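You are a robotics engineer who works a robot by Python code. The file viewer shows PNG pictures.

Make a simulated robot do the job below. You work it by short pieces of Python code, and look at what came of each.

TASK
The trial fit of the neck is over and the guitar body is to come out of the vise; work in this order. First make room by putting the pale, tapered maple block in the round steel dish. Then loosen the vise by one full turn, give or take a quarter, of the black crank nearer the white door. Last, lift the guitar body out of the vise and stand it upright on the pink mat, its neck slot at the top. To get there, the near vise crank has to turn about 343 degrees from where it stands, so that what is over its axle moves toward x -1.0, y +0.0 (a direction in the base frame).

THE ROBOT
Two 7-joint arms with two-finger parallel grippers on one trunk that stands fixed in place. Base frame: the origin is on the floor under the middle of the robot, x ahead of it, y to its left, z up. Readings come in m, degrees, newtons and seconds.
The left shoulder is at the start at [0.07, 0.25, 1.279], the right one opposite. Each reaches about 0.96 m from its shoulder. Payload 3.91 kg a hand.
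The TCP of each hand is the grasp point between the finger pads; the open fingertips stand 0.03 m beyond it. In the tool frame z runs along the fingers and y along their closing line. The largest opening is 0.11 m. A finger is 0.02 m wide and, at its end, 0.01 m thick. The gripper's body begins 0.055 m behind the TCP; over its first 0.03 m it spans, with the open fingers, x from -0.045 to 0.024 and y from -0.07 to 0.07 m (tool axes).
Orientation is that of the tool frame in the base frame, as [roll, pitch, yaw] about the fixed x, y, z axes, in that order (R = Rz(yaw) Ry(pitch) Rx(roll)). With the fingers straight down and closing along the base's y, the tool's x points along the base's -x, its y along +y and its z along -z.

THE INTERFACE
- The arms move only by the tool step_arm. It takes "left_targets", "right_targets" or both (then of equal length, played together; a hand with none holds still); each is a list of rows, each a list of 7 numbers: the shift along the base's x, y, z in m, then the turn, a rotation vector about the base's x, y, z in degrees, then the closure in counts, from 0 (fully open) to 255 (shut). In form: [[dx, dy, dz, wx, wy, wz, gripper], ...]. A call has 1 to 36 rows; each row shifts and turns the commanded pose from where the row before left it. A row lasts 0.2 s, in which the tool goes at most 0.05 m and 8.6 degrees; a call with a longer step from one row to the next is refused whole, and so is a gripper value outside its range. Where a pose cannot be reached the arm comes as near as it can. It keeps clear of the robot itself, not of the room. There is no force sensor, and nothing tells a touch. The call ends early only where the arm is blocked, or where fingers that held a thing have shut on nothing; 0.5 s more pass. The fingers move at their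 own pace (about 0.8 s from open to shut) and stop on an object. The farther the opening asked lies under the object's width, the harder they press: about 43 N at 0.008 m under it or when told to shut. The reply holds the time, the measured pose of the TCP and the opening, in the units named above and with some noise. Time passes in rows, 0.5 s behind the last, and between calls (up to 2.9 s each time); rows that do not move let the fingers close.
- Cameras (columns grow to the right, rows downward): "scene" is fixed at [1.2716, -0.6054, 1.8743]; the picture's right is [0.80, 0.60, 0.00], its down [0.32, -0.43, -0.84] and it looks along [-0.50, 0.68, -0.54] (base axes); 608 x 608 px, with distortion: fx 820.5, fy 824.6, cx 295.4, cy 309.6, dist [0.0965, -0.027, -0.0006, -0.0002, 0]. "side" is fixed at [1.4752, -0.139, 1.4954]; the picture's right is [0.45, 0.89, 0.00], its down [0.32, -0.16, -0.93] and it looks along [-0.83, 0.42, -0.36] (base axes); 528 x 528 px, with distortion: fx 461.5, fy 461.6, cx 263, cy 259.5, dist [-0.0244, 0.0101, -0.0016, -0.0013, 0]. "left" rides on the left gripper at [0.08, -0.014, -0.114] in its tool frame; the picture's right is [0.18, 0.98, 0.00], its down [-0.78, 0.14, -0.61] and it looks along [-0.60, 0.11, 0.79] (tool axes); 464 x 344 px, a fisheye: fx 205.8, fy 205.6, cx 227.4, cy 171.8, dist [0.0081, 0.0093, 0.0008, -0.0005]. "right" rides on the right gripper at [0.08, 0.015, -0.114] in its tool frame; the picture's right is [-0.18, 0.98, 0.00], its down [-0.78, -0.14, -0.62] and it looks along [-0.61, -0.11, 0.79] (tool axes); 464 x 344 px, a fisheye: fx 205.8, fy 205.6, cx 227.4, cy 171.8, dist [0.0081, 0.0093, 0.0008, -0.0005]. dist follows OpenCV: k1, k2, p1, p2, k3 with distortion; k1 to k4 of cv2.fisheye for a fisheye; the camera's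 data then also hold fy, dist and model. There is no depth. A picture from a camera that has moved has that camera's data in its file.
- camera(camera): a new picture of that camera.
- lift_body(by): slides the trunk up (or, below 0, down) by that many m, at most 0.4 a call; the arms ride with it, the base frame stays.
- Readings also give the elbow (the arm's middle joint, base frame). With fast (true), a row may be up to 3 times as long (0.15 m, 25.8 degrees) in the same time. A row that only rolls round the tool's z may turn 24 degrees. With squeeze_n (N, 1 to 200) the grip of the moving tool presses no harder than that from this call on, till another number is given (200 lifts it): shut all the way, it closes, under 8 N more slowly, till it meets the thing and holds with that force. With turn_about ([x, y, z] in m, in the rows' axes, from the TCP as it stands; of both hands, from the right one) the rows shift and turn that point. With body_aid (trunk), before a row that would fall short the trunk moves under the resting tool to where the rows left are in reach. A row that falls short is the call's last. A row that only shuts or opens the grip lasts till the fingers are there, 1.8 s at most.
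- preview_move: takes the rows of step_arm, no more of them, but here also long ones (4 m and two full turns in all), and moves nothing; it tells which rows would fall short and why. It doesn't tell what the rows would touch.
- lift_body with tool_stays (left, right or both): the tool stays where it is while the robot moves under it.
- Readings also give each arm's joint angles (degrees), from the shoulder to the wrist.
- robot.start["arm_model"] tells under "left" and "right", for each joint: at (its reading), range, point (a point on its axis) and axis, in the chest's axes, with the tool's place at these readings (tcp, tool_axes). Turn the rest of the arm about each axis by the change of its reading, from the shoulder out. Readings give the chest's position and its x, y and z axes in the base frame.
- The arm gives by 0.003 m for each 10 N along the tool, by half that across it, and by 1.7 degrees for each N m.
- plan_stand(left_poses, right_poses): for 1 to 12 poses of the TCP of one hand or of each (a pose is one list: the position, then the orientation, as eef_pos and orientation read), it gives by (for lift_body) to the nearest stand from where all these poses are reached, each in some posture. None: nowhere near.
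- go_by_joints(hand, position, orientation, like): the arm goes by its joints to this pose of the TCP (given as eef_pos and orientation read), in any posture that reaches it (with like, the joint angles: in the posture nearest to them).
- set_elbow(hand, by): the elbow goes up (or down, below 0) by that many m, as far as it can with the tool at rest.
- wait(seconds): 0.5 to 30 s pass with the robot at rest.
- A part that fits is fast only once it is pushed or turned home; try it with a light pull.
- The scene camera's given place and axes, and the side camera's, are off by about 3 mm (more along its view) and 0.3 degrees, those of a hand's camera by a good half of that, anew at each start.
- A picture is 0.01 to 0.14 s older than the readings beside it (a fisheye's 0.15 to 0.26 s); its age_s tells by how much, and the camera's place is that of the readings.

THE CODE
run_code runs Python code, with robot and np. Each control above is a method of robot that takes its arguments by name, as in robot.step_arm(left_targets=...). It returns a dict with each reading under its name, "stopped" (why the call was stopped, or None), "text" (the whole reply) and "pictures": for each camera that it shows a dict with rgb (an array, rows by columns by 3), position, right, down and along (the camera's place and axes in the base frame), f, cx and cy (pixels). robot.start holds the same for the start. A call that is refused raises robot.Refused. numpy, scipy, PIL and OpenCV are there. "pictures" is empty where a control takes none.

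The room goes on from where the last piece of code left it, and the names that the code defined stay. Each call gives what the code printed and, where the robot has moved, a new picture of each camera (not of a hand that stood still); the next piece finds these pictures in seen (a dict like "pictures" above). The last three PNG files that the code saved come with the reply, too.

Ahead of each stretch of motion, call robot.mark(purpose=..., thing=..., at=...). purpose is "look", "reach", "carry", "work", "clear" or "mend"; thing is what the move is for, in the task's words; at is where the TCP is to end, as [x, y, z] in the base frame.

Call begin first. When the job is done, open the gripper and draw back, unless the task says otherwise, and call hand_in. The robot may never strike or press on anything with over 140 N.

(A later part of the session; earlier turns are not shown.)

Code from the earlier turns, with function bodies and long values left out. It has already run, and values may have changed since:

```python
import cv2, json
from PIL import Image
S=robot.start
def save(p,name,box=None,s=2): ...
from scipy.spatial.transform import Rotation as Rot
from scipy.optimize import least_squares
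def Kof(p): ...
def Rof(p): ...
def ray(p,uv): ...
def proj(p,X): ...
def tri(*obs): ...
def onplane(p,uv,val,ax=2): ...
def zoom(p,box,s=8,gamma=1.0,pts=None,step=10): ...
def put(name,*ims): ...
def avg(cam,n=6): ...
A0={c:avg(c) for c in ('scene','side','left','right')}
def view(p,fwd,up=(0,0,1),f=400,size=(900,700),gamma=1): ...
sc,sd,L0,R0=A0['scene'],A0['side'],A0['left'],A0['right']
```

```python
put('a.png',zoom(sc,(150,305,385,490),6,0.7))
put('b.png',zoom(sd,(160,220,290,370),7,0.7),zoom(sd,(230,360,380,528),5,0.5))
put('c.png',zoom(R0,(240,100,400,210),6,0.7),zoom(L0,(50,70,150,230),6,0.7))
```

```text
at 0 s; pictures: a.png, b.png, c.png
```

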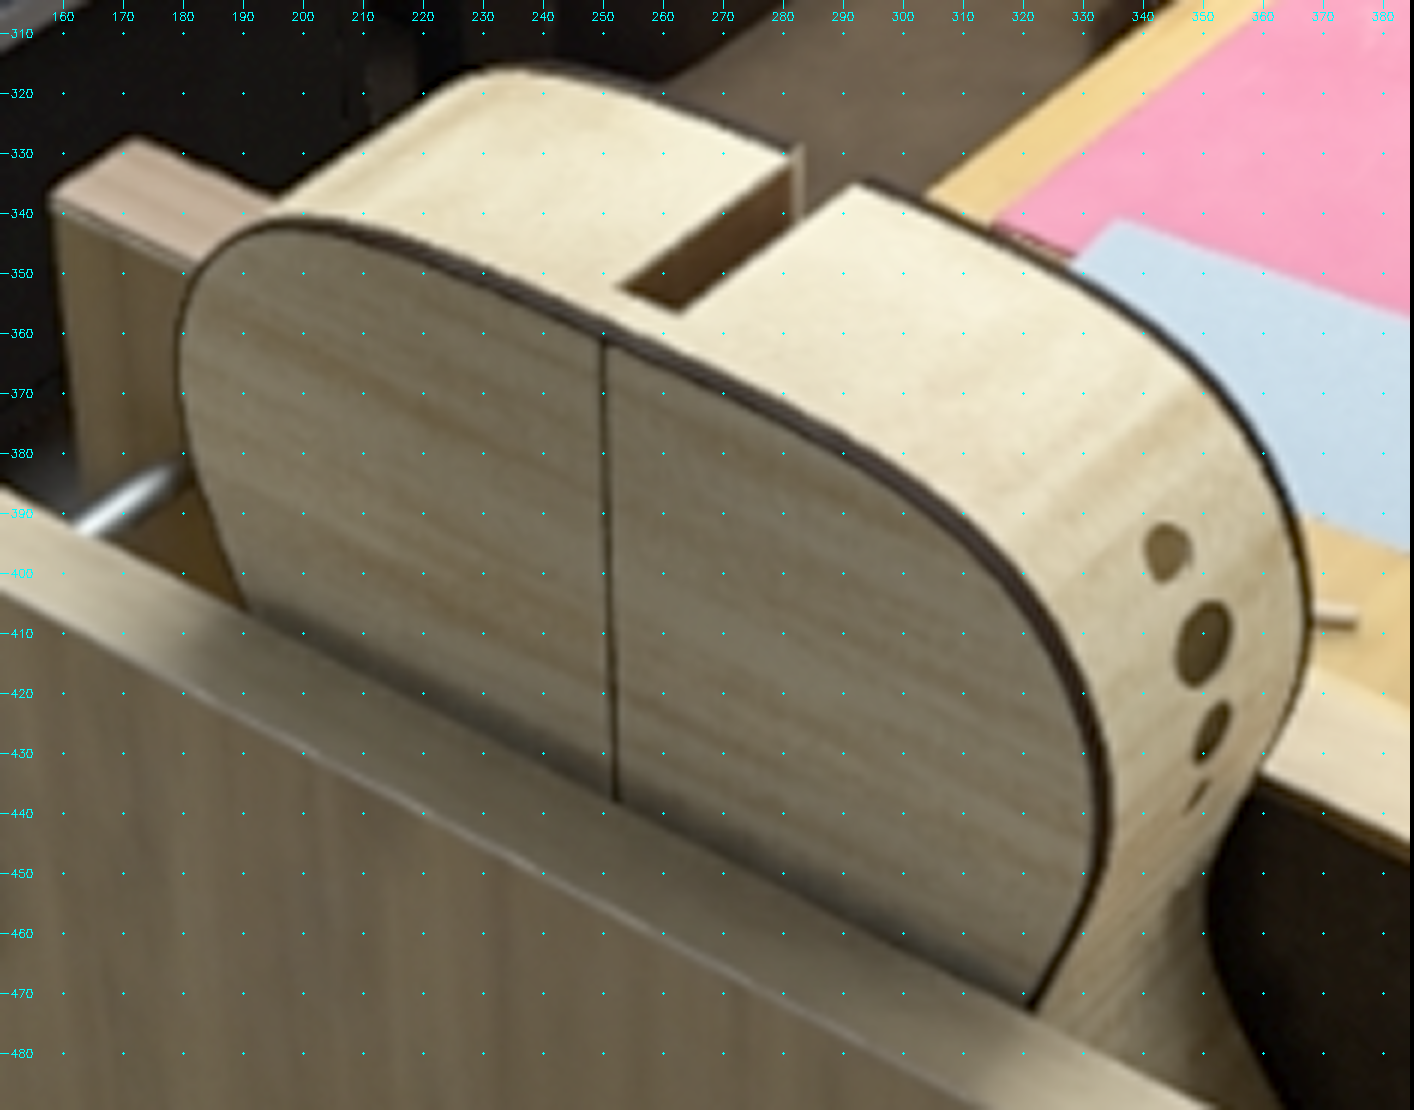

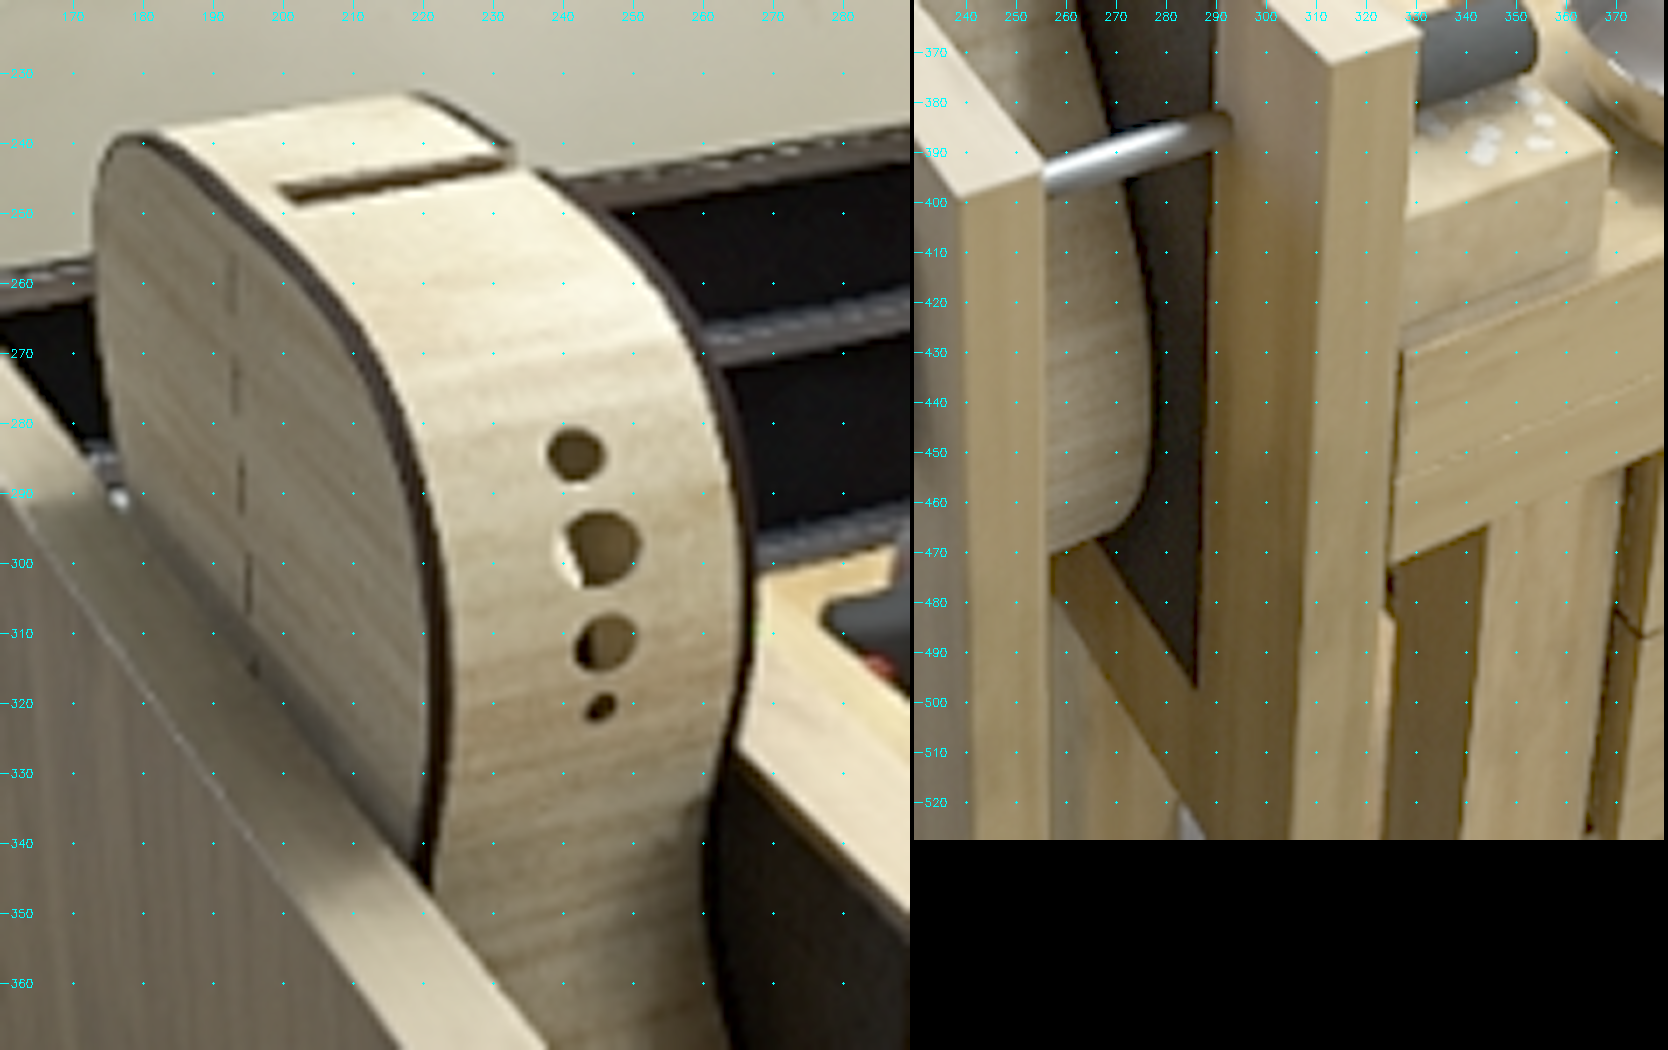

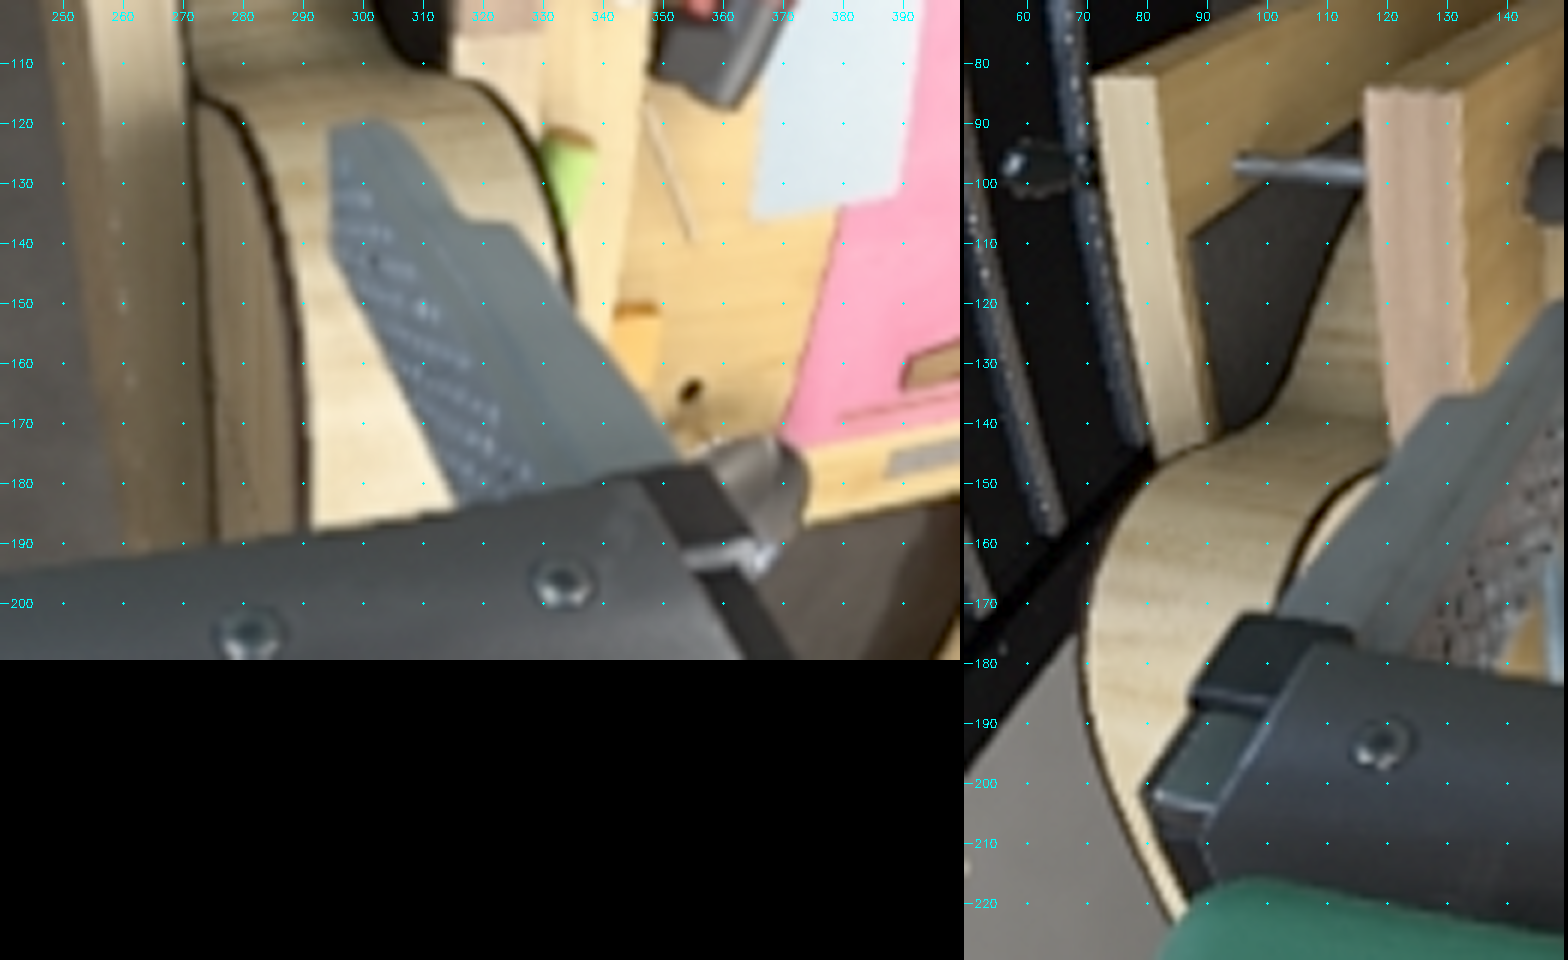

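```python
put('a.png',zoom(sc,(380,220,608,490),5,0.9))
put('b.png',zoom(sd,(290,250,528,410),6,0.9))
put('c.png',zoom(R0,(350,60,464,190),6,1.2),zoom(L0,(205,115,395,215),4,1.2))
```

```text
at 0 s; pictures: a.png, b.png, c.png
```

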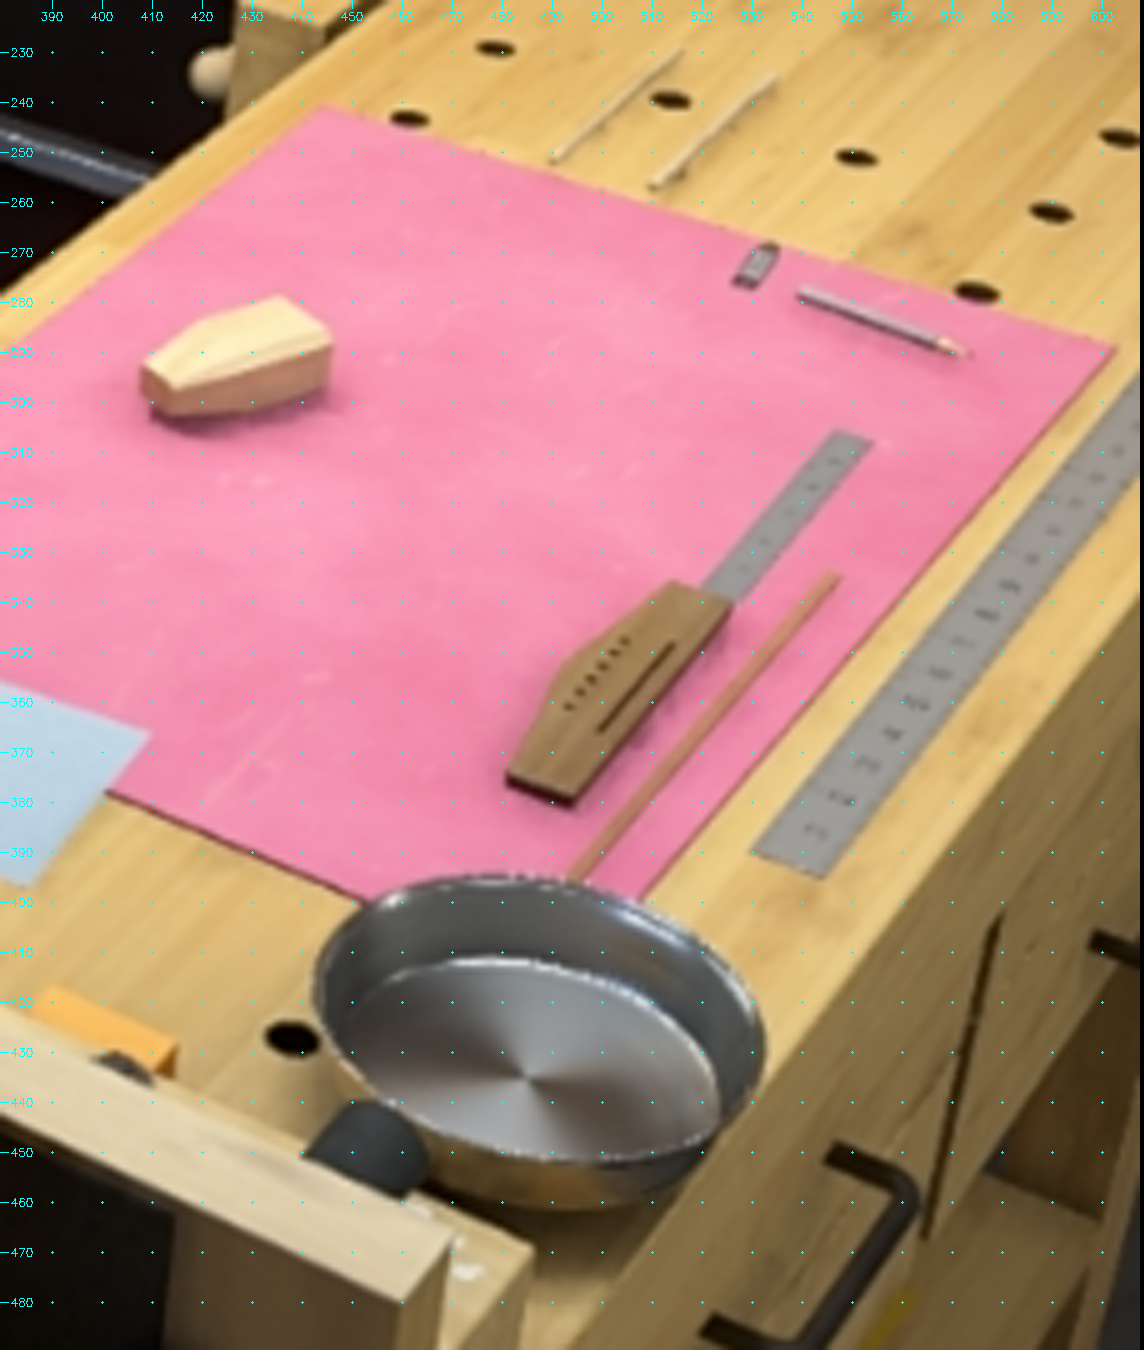

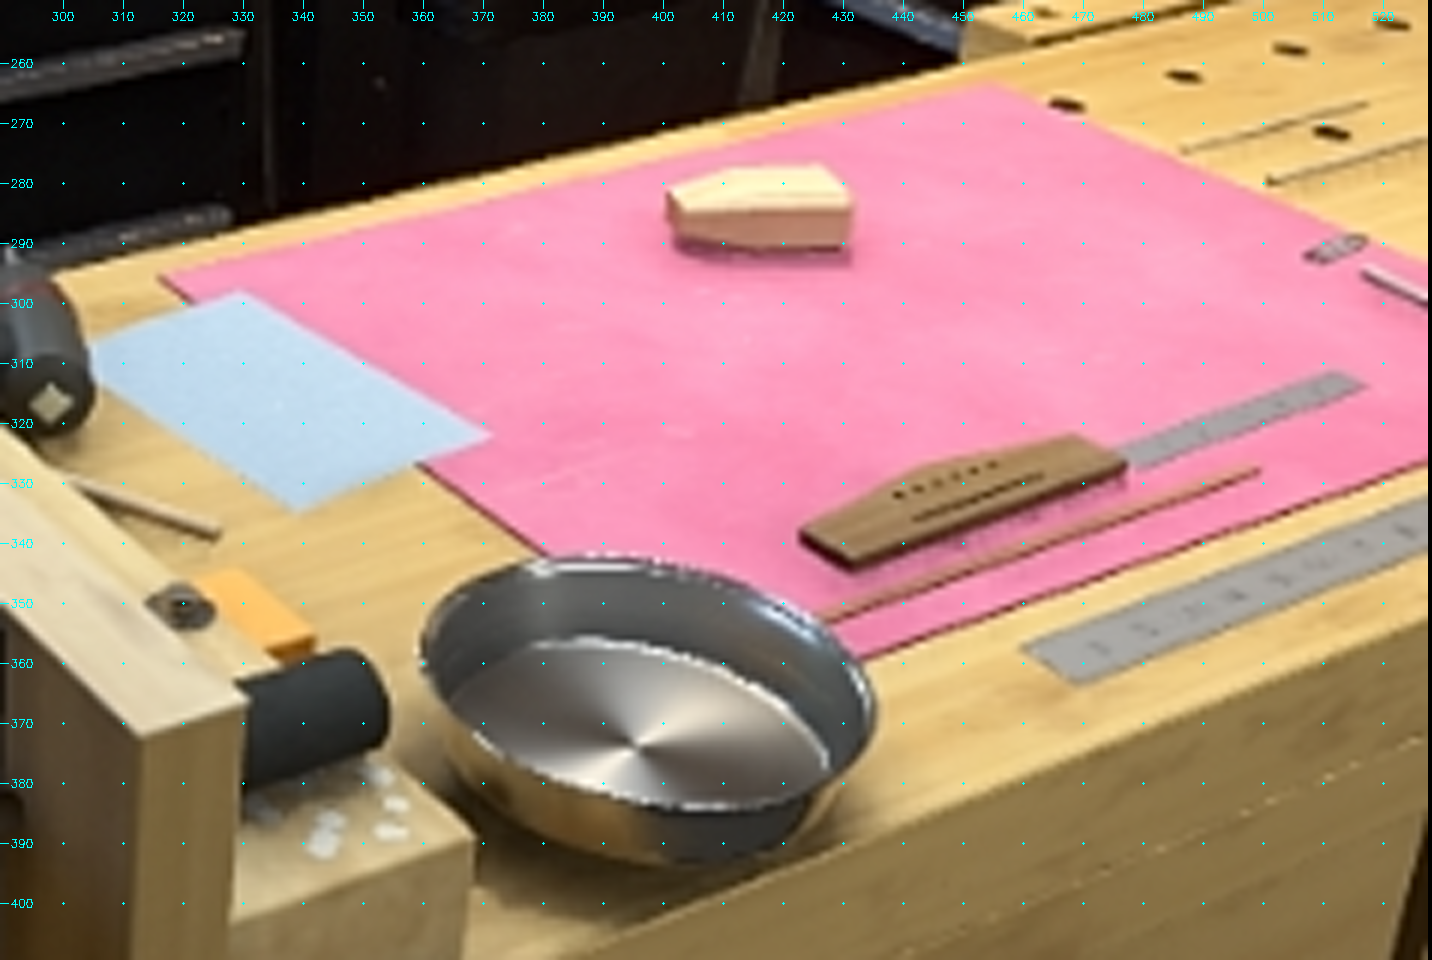

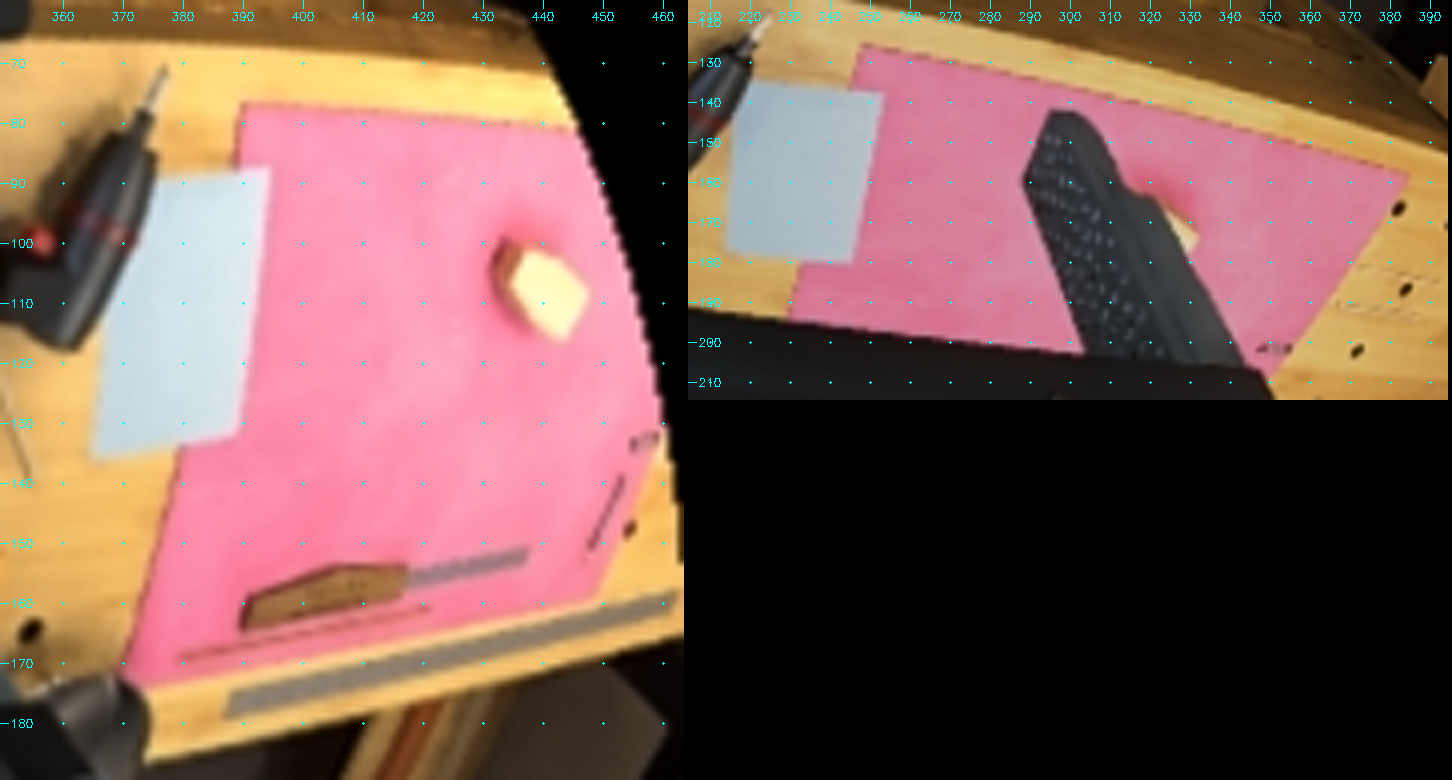

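```python
def Rtool(o): return Rot.from_euler('xyz',o,degrees=True).as_matrix()
def tips(r,h):
    R=Rtool(r[h+'_orientation']);p=np.array(r[h+'_eef_pos']);w=r[h+'_grip_width']/2
    return np.array([p+R@np.array([sx*0.01,sy*(w+t),0.03]) for sy in(-1,1) for t in (0,0.01) for sx in(-1,1)])
tp=np.vstack([tips(S,'left'),tips(S,'right')])
put('a.png',zoom(sc,(20,200,135,290),7,0.8,tp),zoom(sc,(175,110,260,180),8,0.8,tp))
put('b.png',zoom(sd,(70,130,160,185),8,0.8,tp),zoom(sd,(230,120,300,170),10,0.8,tp))
```

```text
at 0 s; pictures: a.png, b.png
```

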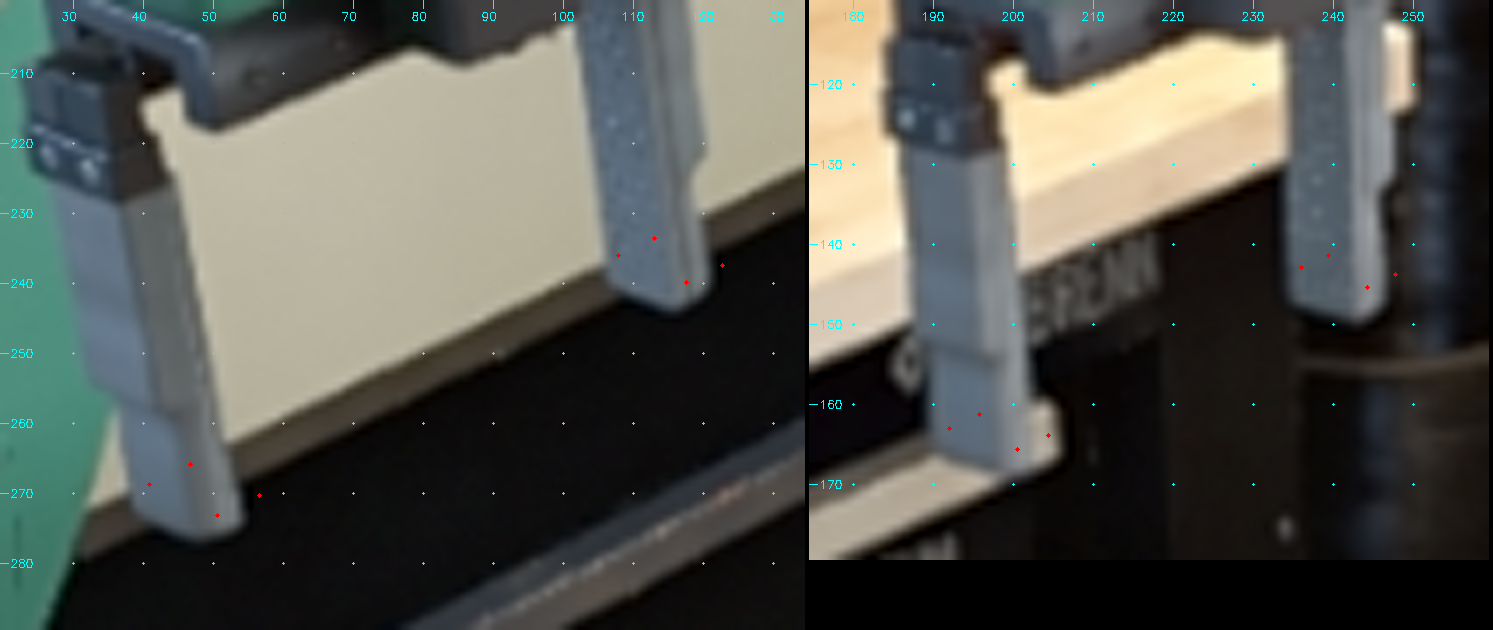

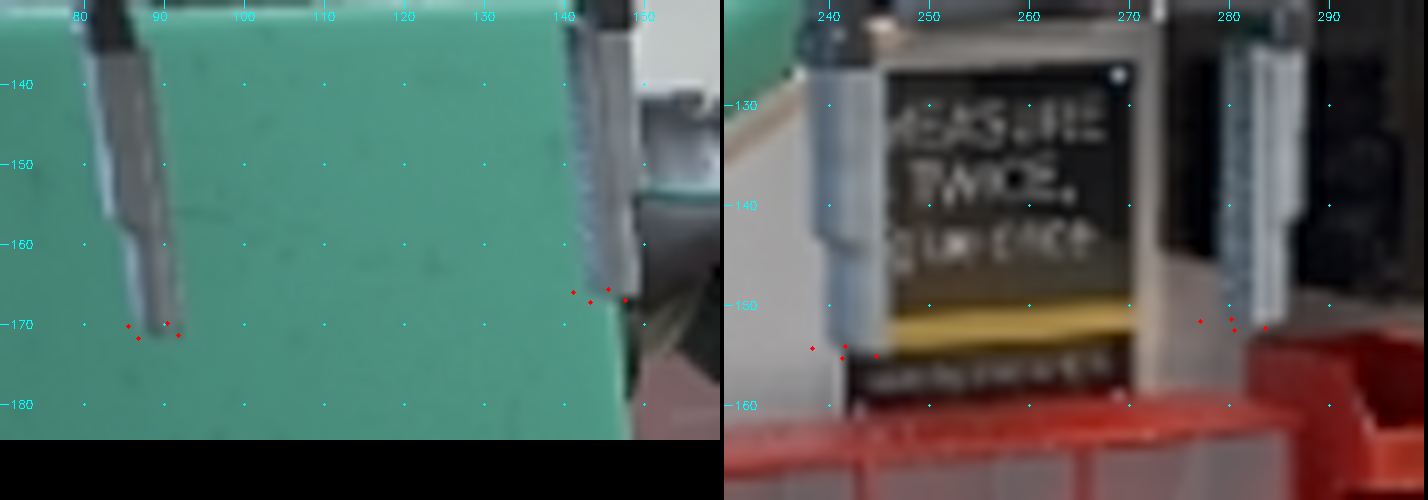

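```python
raw={'sc':('scene',A0['scene']),'sd':('side',A0['side']),'L0':('left',A0['left']),'R0':('right',A0['right'])}
OBS={
'jaw_no':dict(sc=(101,377.5),sd=(144.3,267.5),R0=(245.3,43),L0=(71.3,82.2)),
'jaw_ni':dict(sc=(115,367.7),sd=(156.5,265.3),R0=(262,40.7),L0=(81.3,82.2)),
'jaw_fo':dict(sc=(412.5,541.8),sd=(238.8,399.3)),
'jaw_fi':dict(sc=(424.2,527.5),sd=(255.7,393.3)),
'fix_no':dict(sc=(157.6,337),R0=(313.7,37.7),L0=(116.3,84)),
'fix_ni':dict(sc=(172,327.2),R0=(331,37.7),L0=(132.5,85)),
'fix_fo':dict(sc=(459.7,480.3),sd=(313.3,372.7)),
'fix_fi':dict(sc=(470,466.3),sd=(330.7,366.5)),
'slot_a':dict(sc=(252.2,352.3),sd=(198.8,246.3)),
'slot_b':dict(sc=(262.7,356.8),sd=(201.7,249.2)),
'hole1':dict(sc=(344,396.5),sd=(241.9,284.5)),
'hole2':dict(sc=(350.1,411.8),sd=(244.9,297.8)),
'hole3':dict(sc=(351.6,426.7),sd=(246.2,311.4)),
'mat_a':dict(sc=(314.5,342),sd=(315.7,295.5),R0=(389.8,76.6),L0=(248,125.5)),
'mat_b':dict(sc=(443.7,240.3),sd=(454.5,263.3),L0=(385,158.5)),
'mat_c':dict(sc=(602.7,288.7),R0=(448.7,158.7)),
'pap_a':dict(sc=(336,340.7),sd=(329.7,297.7),R0=(394.5,87.5),L0=(253.2,137.7)),
'pap_b':dict(sc=(409.8,366.2),sd=(371.5,322),R0=(389.3,131.8),L0=(245.4,180.3)),
'pap_c':dict(sc=(385.7,397.2),sd=(339.3,335.2),R0=(364.6,136),L0=(213.8,177.5)),
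'dog1':dict(sc=(461.4,243.3),sd=(467.3,267),L0=(382.2,166.5)),
'dog2':dict(sc=(513.7,239.6),sd=(511.4,271.6),L0=(383.9,186.8)),
'dog3':dict(sc=(550.8,251),L0=(371.8,202.2)),
'dog4':dict(sc=(575,278),R0=(454.4,147.6)),
'dog5':dict(sc=(438,427.3),R0=(354.6,164.6)),
'dish':dict(sc=(485.3,435.3),sd=(395.7,374.3)),
'rul_a':dict(sc=(529.5,390),sd=(459.7,357.6)),
'rul_b':dict(sc=(544,395.5),sd=(469,364)),
'blk1':dict(sc=(407.8,292.4),sd=(400.7,281.2)),
'blk2':dict(sc=(414.5,297.5),sd=(403.8,284.8)),
'blk3':dict(sc=(446.2,288),sd=(431.7,284)),
'blk4':dict(sc=(435.5,278.4),sd=(426.3,276.7)),
'blk5':dict(sc=(419.5,283.5),sd=(411.5,277.6)),
'blk6':dict(sc=(429.5,301.5),sd=(414.5,290.6)),
'hubN':dict(sc=(120,424.5),sd=(143.5,298)),
'hubF':dict(sc=(360.5,560),sd=(211,408.5)),
'knobN':dict(sc=(96,405.5),sd=(129.5,279.5),R0=(223,67),L0=(60.5,97.5)),
'knobF':dict(sc=(341.7,550),sd=(190.3,391.2)),
'ballN':dict(sc=(113.5,394.5),sd=(142.7,276.7),R0=(241,63.8)),
'ballF':dict(sc=(357.5,532),sd=(212.3,384.3)),
'tailN':dict(sc=(136.5,459),sd=(151,326)),
'tailF':dict(sc=(375,599),sd=(222,450.5)),
}
fc=[tp[i*4:i*4+4].mean(0) for i in range(4)] # L-,L+,R-,R+
KN=[('sc',fc[0],proj(sc,fc[0])+(-2.1,4.1)),('sc',fc[1],proj(sc,fc[1])+(-1.4,4.5)),('sc',fc[2],proj(sc,fc[2])+(-2.3,4.3)),('sc',fc[3],proj(sc,fc[3])+(-1.6,4.4)),
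    ('sd',fc[0],proj(sd,fc[0])+(1.9,-0.4)),('sd',fc[1],proj(sd,fc[1])+(2.0,-0.4)),('sd',fc[2],proj(sd,fc[2])+(0.9,-0.2)),('sd',fc[3],proj(sd,fc[3])+(1.4,-0.3))]
CN=['scene','side','left','right']
def corr(p,c):
    q=dict(p);R=Rof(p);U,_,Vt=np.linalg.svd(R);R=U@Vt
    q['position']=p['position']+R.T@c[:3];R2=Rot.from_rotvec(c[3:]).as_matrix()@R
    q['right'],q['down'],q['along']=R2;return q
def BA():
    global CC,PT
    names=list(OBS)
    X0=np.array([tri(*[(raw[k][1],uv) for k,uv in OBS[n].items()])[0] for n in names])
    def res(x):
        C={c:x[6*i:6*i+6] for i,c in enumerate(CN)};X=x[24:].reshape(-1,3);r=[]
        for k,(c,p) in raw.items():
            q=corr(p,C[c]);idx=[i for i,n in enumerate(names) if k in OBS[n]]
            if idx: r.append((np.atleast_2d(proj(q,X[idx]))-np.array([OBS[names[i]][k] for i in idx])).ravel()/0.4)
            for kk,P,uv in KN:
                if kk==k: r.append((proj(q,P)-uv)/0.5)
        for c in CN:
            s=1 if c in('scene','side') else .6
            r.append(C[c]/(s*np.array([.003,.003,.005,.005,.005,.005])))
        return np.concatenate(r)
    o=least_squares(res,np.r_[np.zeros(24),X0.ravel()],loss='soft_l1',x_scale=0.001)
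    CC={c:o.x[6*i:6*i+6] for i,c in enumerate(CN)};PT=dict(zip(names,o.x[24:].reshape(-1,3)))
    print('rms',np.sqrt(np.mean(o.fun**2)))
    for c in CN: print(c,(CC[c][:3]*1000).round(1),np.degrees(CC[c][3:]).round(2))
BA()
for n in PT: print(n,PT[n].round(4),max(np.abs(proj(corr(raw[k][1],CC[raw[k][0]]),PT[n])-uv).max() for k,uv in OBS[n].items()).round(1))
```

```text
rms 0.456872518246833
scene [0.6 0.8 2.8] [-0.32 -0.06 -0.07]
side [-0.8 -0.5  4.3] [ 0.02  0.18 -0.06]
left [ 0.4  0.8 -4.1] [ 0.06 -0.03  0.05]
right [ 2.2  0.1 -1.7] [ 0.07 -0.05 -0.03]
jaw_no [0.3636 0.0832 1.0579] 0.1
jaw_ni [0.3632 0.1146 1.0588] 0.3
jaw_fo [0.9475 0.0855 1.0541] 0.0
jaw_fi [0.949  0.113  1.0569] 0.2
fix_no [0.3635 0.2141 1.0668] 0.1
fix_ni [0.3633 0.2513 1.0672] 0.5
fix_fo [0.9476 0.2167 1.0599] 0.0
fix_fi [0.9464 0.251  1.0601] 0.2
slot_a [0.6436 0.1377 1.1936] 0.1
slot_b [0.6635 0.1368 1.1944] 0.3
hole1 [0.7837 0.1671 1.1606] 0.1
hole2 [0.7946 0.1673 1.1388] 0.0
hole3 [0.7978 0.168  1.113 ] 0.0
mat_a [0.4793 0.5293 0.9313] 0.4
mat_b [0.4797 1.0823 0.9319] 0.2
mat_c [0.8713 1.0843 0.9291] 0.0
pap_a [0.5143 0.5537 0.9345] 0.4
pap_b [0.6776 0.5686 0.9332] 0.3
pap_c [0.6878 0.4623 0.9289] 0.3
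dog1 [0.519  1.0995 0.9286] 0.1
dog2 [0.614  1.1928 0.9289] 0.1
dog3 [0.7107 1.189  0.9286] 0.0
dog4 [0.8054 1.0943 0.9295] 0.0
dog5 [0.8055 0.4443 0.929 ] 0.1
dish [0.8855 0.4611 0.9405] 0.2
rul_a [0.8895 0.6437 0.9273] 0.2
rul_b [0.9182 0.6398 0.9296] 0.2
blk1 [0.5522 0.7761 0.955 ] 0.1
blk2 [0.573  0.7689 0.9531] 0.1
blk3 [0.6119 0.8382 0.9572] 0.0
blk4 [0.5795 0.8483 0.9657] 0.0
blk5 [0.5616 0.8084 0.9647] 0.2
blk6 [0.6005 0.7861 0.9437] 0.3
hubN [0.4215 0.062  1.0017] 0.0
hubF [0.8859 0.0619 1.0006] 0.4
knobN [0.405  0.0341 1.0509] 1.0
knobF [0.8735 0.0333 1.0365] 0.2
ballN [0.4048 0.0694 1.0505] 0.7
ballF [0.874  0.0705 1.0376] 0.3
tailN [0.4418 0.0696 0.9324] 0.3
tailF [0.9071 0.0706 0.9292] 0.6
at 0 s; pictures: none, as the robot has not moved
```

```python
def C(p,c): return corr(p,CC[c])
sc,sd,L0,R0=[C(A0[c],c) for c in CN]
rim={'sc':[(442.5,417),(450,403),(465,396),(485,394.5),(505,399),(522,410),(532,428),(527,443),(510,451),(490,451.5),(470,446.5),(450,434)],
     'sd':[(359.5,358),(365,349),(380,343),(395,342),(415,346.5),(430,356),(435.5,368),(430,378),(415,383.5),(400,383.5),(380,378),(365,368)]}
def rr(x):
    r=[]
    for p,k in((sc,'sc'),(sd,'sd')):
        for uv in rim[k]:
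            o,d=ray(p,uv);X=o+d*(x[2]-o[2])/d[2];r.append(np.hypot(*(X[:2]-x[:2]))-x[3])
    return r
o=least_squares(rr,[.885,.46,.97,.075]);print('rim',o.x.round(4),np.abs(o.fun).max())
AM=S['arm_model']
def FK(h,q,cz=1.2791,full=False):
    m=AM[h];R=np.eye(3);t=np.zeros(3);pts=[]
    for i in range(7):
        p=np.array(m['point'][i]);a=np.array(m['axis'][i]);a=a/np.linalg.norm(a)
        pts.append(R@p+t)
        Ri=Rot.from_rotvec(a*np.radians(q[i]-m['at'][i])).as_matrix()
        t=t+R@(p-Ri@p);R=R@Ri
    ch=np.array([0.005,0.003,cz-0.003])
    P=R@np.array(m['tcp'])+t+ch;T=R@np.array(m['tool_axes']).T
    return (P,T,np.array(pts)+ch) if full else (P,T)
def IK(h,P,T,q0,cz=1.2791,w=2e-5):
    rg=np.array(AM[h]['range']);q0=np.clip(q0,rg[:,0]+.01,rg[:,1]-.01)
    def r(q):
        p,t=FK(h,q,cz);return np.r_[p-P,0.3*Rot.from_matrix(t@T.T).as_rotvec(),w*(q-q0)]
    o=least_squares(r,q0,bounds=(rg[:,0],rg[:,1]));return o.x,np.linalg.norm(o.fun[:6])
print(FK('left',S['left_joint angles']),FK('right',S['right_joint angles'])[0])
Rd=np.diag([-1.,1,-1])
def Rz(a): return Rot.from_euler('z',a,degrees=True).as_matrix()
def Ry(a): return Rot.from_euler('y',a,degrees=True).as_matrix()
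def Rx(a): return Rot.from_euler('x',a,degrees=True).as_matrix()
def ori(yaw,tilt,roll=0): return Rz(yaw)@Ry(-tilt)@Rd@Rz(roll)   # fingers lean toward heading yaw
def eul(R): return Rot.from_matrix(R).as_euler('xyz',degrees=True).round(2).tolist()
for roll in (0,180):
  for tilt in (25,30,35):
    for cz in (1.279,1.2,1.14):
        q=np.array(S['left_joint angles'])
        if roll: q[6]-=120
        q1,e1=IK('left',np.array([.578,.803,.964]),ori(64.6,tilt,roll),q,cz)
        q2,e2=IK('left',np.array([.872,.458,.968]),ori(15,tilt,roll),q1,cz)
        print(roll,tilt,cz,q1.round(),round(e1,4),q2.round(),round(e2,4))
```

```text
rim [0.8858 0.4604 0.9715 0.0744] 0.0028364777831607485
(array([0.32356463, 0.43989392, 1.34686848]), array([[-0.99999696, -0.0018661 ,  0.00506175],
       [-0.00186354,  0.99999716,  0.00344945],
       [-0.00506756,  0.00344097, -0.99999756]])) [0.42019916 0.03508668 1.35023199]
0 25 1.279 [ 39.  66. -34.  60.  51. -72.  53.] 0.0 [ 70.  24. -46.  26.  45. -64.  13.] 0.0
0 25 1.2 [ 45.  69. -32.  64.  51. -80.  51.] 0.0 [ 74.  26. -46.  34.  45. -72.  15.] 0.0
0 25 1.14 [ 51.  70. -32.  64.  50. -87.  49.] 0.0 [ 78.  27. -45.  35.  45. -78.  15.] 0.0
0 30 1.279 [ 36.  67. -32.  64.  46. -69.  57.] 0.0 [ 66.  27. -45.  35.  42. -61.  17.] 0.0
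0 30 1.2 [ 41.  70. -31.  68.  48. -77.  55.] 0.0 [ 70.  29. -44.  41.  43. -70.  18.] 0.0
0 30 1.14 [ 47.  71. -30.  69.  48. -84.  52.] 0.0 [ 74.  30. -44.  43.  43. -75.  18.] 0.0
0 35 1.279 [ 32.  68. -31.  67.  41. -67.  61.] 0.0 [ 63.  29. -44.  42.  39. -58.  21.] 0.0
0 35 1.2 [ 37.  71. -29.  71.  44. -75.  58.] 0.0 [ 67.  31. -43.  47.  40. -67.  21.] 0.0
0 35 1.14 [ 43.  72. -29.  72.  44. -81.  55.] 0.0 [ 71.  32. -43.  49.  40. -72.  21.] 0.0
180 25 1.279 [  42.   68.  -39.   60.   53.  -71. -126.] 0.0 [  71.   24.  -50.   27.   48.  -63. -167.] 0.0
180 25 1.2 [  47.   70.  -37.   64.   53.  -79. -128.] 0.0 [  74.   27.  -49.   34.   48.  -72. -165.] 0.0
180 25 1.14 [  53.   71.  -36.   65.   52.  -86. -130.] 0.0 [  78.   27.  -48.   35.   47.  -77. -165.] 0.0
180 30 1.279 [  38.   69.  -38.   64.   49.  -68. -122.] 0.0 [  67.   27.  -49.   35.   46.  -61. -162.] 0.0
180 30 1.2 [  43.   72.  -35.   68.   50.  -76. -124.] 0.0 [  71.   30.  -48.   41.   45.  -69. -161.] 0.0
180 30 1.14 [  50.   72.  -35.   69.   49.  -82. -127.] 0.0 [  75.   30.  -47.   43.   45.  -74. -161.] 0.0
180 35 1.279 [  36.   70.  -37.   67.   44.  -65. -117.] 0.0 [  64.   30.  -49.   42.   43.  -57. -158.] 0.0
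180 35 1.2 [  40.   73.  -35.   71.   46.  -73. -120.] 0.0 [  68.   32.  -47.   47.   43.  -66. -157.] 0.0
180 35 1.14 [  46.   74.  -34.   72.   46.  -79. -124.] 0.0 [  72.   32.  -46.   49.   43.  -71. -158.] 0.0
at 0 s; pictures: none, as the robot has not moved
```

```python
from scipy.interpolate import CubicSpline, PchipInterpolator
from scipy.spatial.transform import RotationSpline, Slerp
last=S; G={'left':0,'right':0}
def pose(h): return np.array(last[h+'_eef_pos']),Rtool(last[h+'_orientation'])
def cnt(w): return float(np.clip(255*(1-w/0.11),0,255))
def path(h,wps,g=None,n=None,vmax=0.045,wmax=8.0,start=None,ease=0.25):
    p0,R0_=start or pose(h)
    Ps=np.array([p0]+[np.array(w[0],float) for w in wps]);Rs=Rot.from_matrix([R0_]+[w[1] for w in wps])
    d=np.maximum(np.linalg.norm(np.diff(Ps,axis=0),axis=1)/vmax,np.degrees((Rs[1:]*Rs[:-1].inv()).magnitude())/wmax)
    s=np.r_[0,np.cumsum(np.maximum(d,1e-3))];T=s[-1];s/=T
    fp=PchipInterpolator(s,Ps);fr=Slerp(s,Rs)
    tt=np.linspace(0,1,401);v=np.minimum(1,0.3+0.7*np.minimum(tt,1-tt)/ease);cu=np.r_[0,np.cumsum((v[1:]+v[:-1])/2)];cu/=cu[-1]
    N=n or max(1,int(np.ceil(T)))
    while True:
        u=np.clip(np.interp(np.linspace(0,1,N+1),tt,cu),0,1);P=fp(u);R=fr(u)
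        dp=np.diff(P,axis=0);dw=np.degrees((R[1:]*R[:-1].inv()).as_rotvec())
        if n or (np.linalg.norm(dp,axis=1).max()<=vmax and np.linalg.norm(dw,axis=1).max()<=wmax): break
        N+=1
    gg=G[h] if g is None else g
    return np.c_[dp,dw,np.full(N,gg)].tolist()
def show(r):
    global last
    last=r;print(r['text']);print('stopped',r['stopped'])
def step(left=None,right=None,**k):
    if left is not None: k['left_targets']=left;G['left']=left[-1][6]
    if right is not None: k['right_targets']=right;G['right']=right[-1][6]
    r=robot.step_arm(**k);show(r);return r
Rb=ori(64.6,28);Pb=np.array([.578,.803,.966]);pre=Pb-0.085*Rb[:,2]
rows=path('left',[(pre,Rb)],g=cnt(0.078));print(len(rows))
pv=robot.preview_move(left_targets=rows);print(pv)
```

```text
14
{'stopped': None, 'text': 'every row is in reach', 'every row is in reach': '', 'pictures': {}}
at 0 s; pictures: scene, side
```

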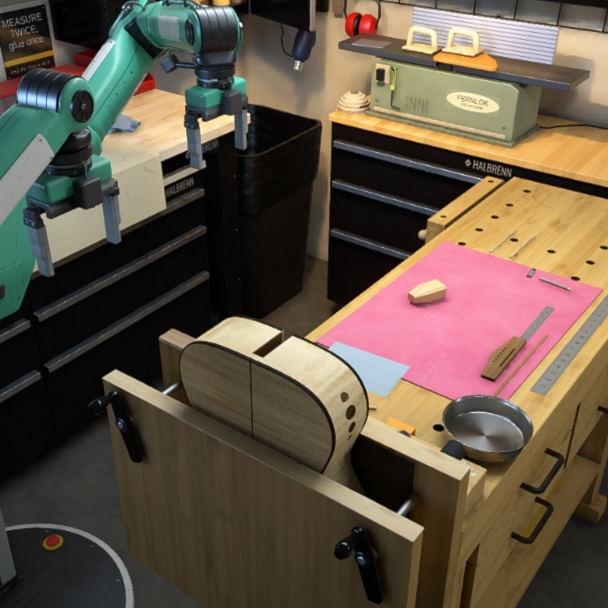

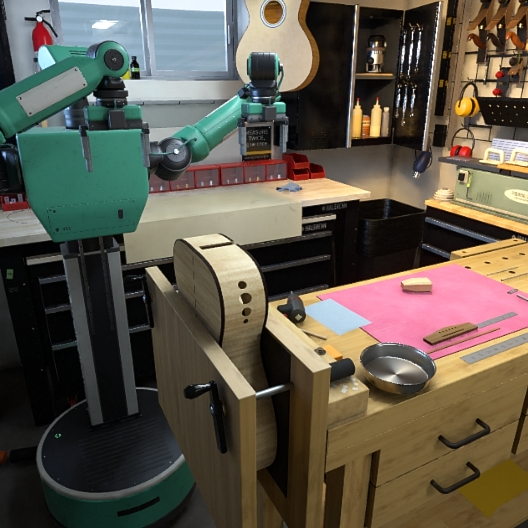

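```python
robot.mark(purpose='reach',thing='pale, tapered maple block',at=Pb.tolist())
r=step(left=rows);print(pre,eul(Rb))
L1raw=avg('left');L1=C(L1raw,'left')
put('a.png',zoom(L1,(130,60,330,220),6,1.2,[PT['blk%d'%i] for i in range(1,7)]))
```

```text
t: 4.4
left_eef_pos: [0.5583, 0.7653, 1.0415]
left_orientation: [179.9, 28.0, -115.4]
left_grip_width: 0.0781
left_joint angles: [-43.1, 112.6, 10.8, 77.8, 85.0, -49.6, 74.6]
left_elbow: [0.192, 0.6158, 1.3806]
right_eef_pos: [0.4222, 0.0373, 1.3511]
right_orientation: [-179.9, 0.0, -179.9]
right_grip_width: 0.11
right_joint angles: [103.2, 9.2, -62.7, 101.1, -69.8, 115.2, -80.4]
right_elbow: [0.4552, -0.2975, 1.3807]
left joints allow a turn about the tool's z of: [240.0, -100.0]
trunk travel left (down, up): [-0.714, 0.226]
chest position: [0.0035, 0.0039, 1.2772]
chest axes: [[1.0, -0.0001, -0.0033], [0.0, 1.0, -0.0023], [0.0033, 0.0023, 1.0]]
stopped None
[0.56088331 0.76695233 1.04105055] [180.0, 28.0, -115.4]
at 4 s; pictures: scene, left, side, a.png
```

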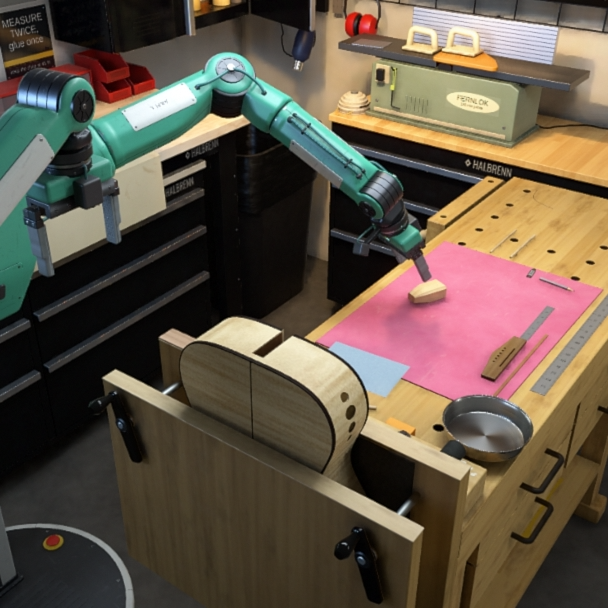

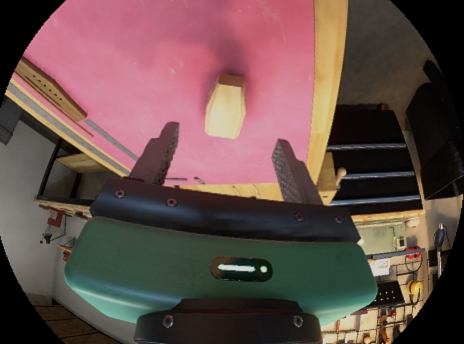

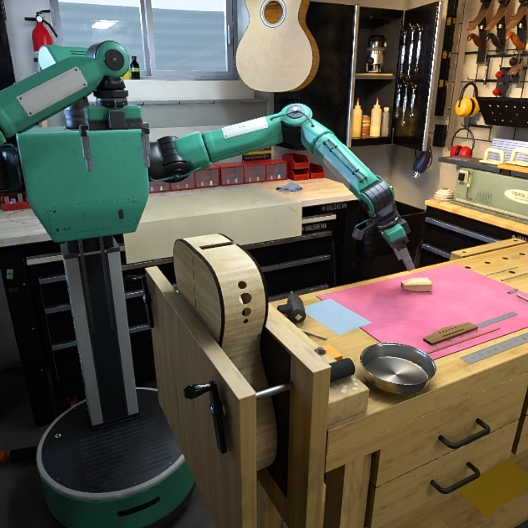

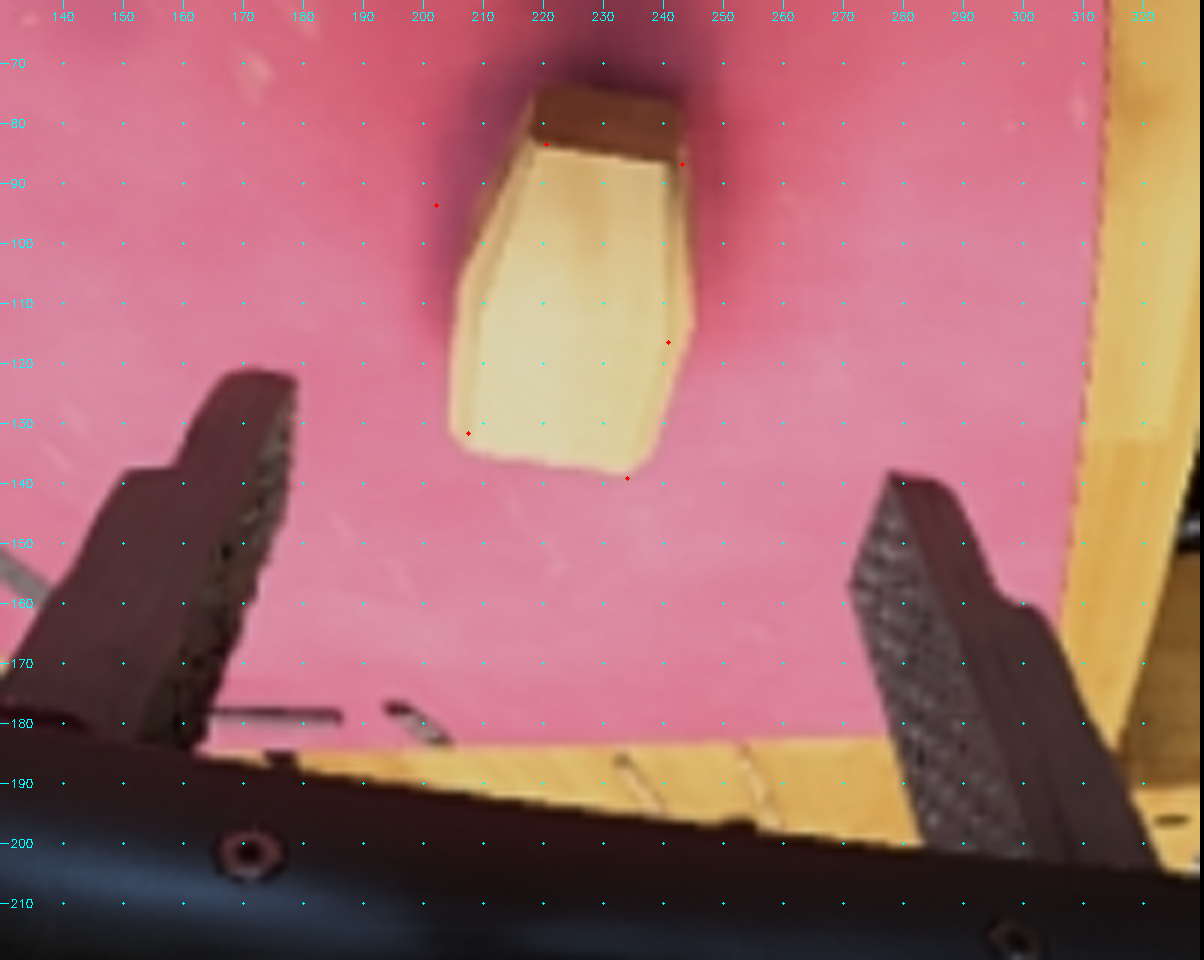

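```python
for uv in [(217.5,83),(243,87),(206,107),(245.3,113),(204.5,132),(238,136.5)]:
    X=onplane(L1,uv,0.955);print(uv,X,(Rz(64.6).T@(X-Pb)).round(4))
put('a.png',view(L1,(1,0.5,-0.1),f=350,size=(900,700),gamma=0.7))
print(ray(L1,(70,325))[1])
```

```text
(217.5, 83) [0.5748 0.7661 0.955 ] [-0.0347 -0.0129 -0.011 ]
(243, 87) [0.5524 0.7761 0.955 ] [-0.0353  0.0116 -0.011 ]
(206, 107) [0.5982 0.7964 0.955 ] [ 0.0027 -0.0211 -0.011 ]
(245.3, 113) [0.5585 0.8143 0.955 ] [ 0.0018  0.0225 -0.011 ]
(204.5, 132) [0.6175 0.841  0.955 ] [ 0.0513 -0.0194 -0.011 ]
(238, 136.5) [0.5775 0.8582 0.955 ] [ 0.0496  0.0241 -0.011 ]
[0.76258343 0.51208862 0.39526164]
at 4 s; pictures: a.png
```

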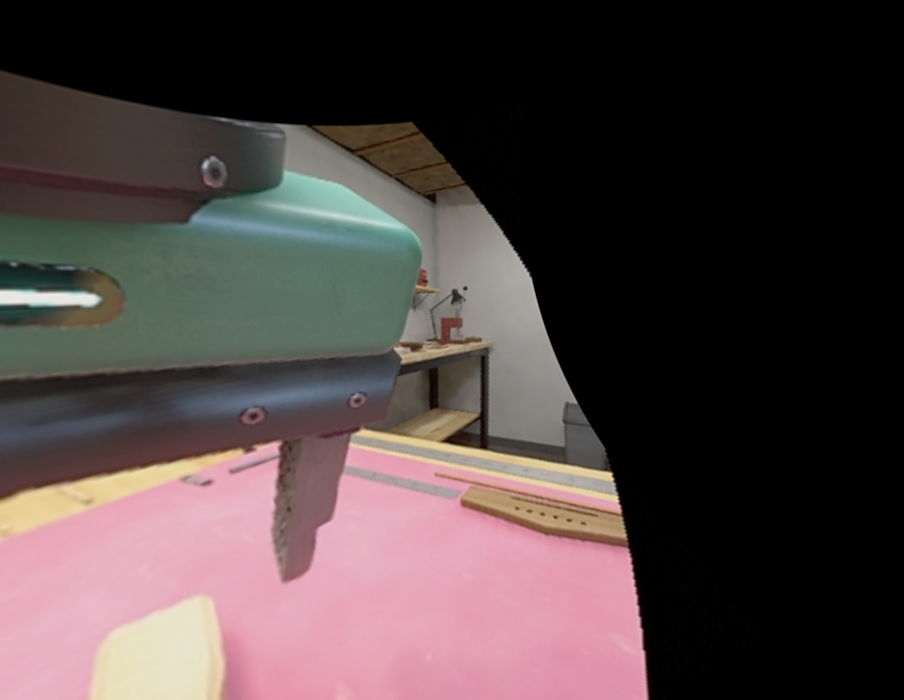

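```python
Pb=np.array([.578,.803,.968])+Rz(64.6)@np.array([0.004,0.001,0])
robot.mark(purpose='reach',thing='pale, tapered maple block',at=Pb.tolist())
rows=path('left',[(Pb,Rb)],vmax=0.03)+[[0,0,0,0,0,0,255]]
r=step(left=rows);print(Pb)
```

```text
t: 6.7
left_eef_pos: [0.5795, 0.8083, 0.9697]
left_orientation: [179.8, 28.1, -115.3]
left_grip_width: 0.0409
left_joint angles: [-65.5, 117.6, 18.4, 62.0, 97.6, -38.6, 66.3]
left_elbow: [0.2515, 0.6033, 1.3417]
right_eef_pos: [0.4226, 0.0373, 1.351]
right_orientation: [-179.9, 0.0, -179.9]
right_grip_width: 0.11
right_joint angles: [103.1, 9.2, -62.8, 101.3, -69.8, 115.2, -80.4]
right_elbow: [0.4552, -0.2975, 1.3807]
left joints allow a turn about the tool's z of: [230.0, -110.0]
trunk travel left (down, up): [-0.714, 0.226]
chest position: [0.0041, 0.0032, 1.2805]
chest axes: [[1.0, 0.0, -0.0037], [0.0, 1.0, -0.0022], [0.0037, 0.0022, 1.0]]
stopped None
[0.57881241 0.80704228 0.968     ]
at 7 s; pictures: scene, left, side
```

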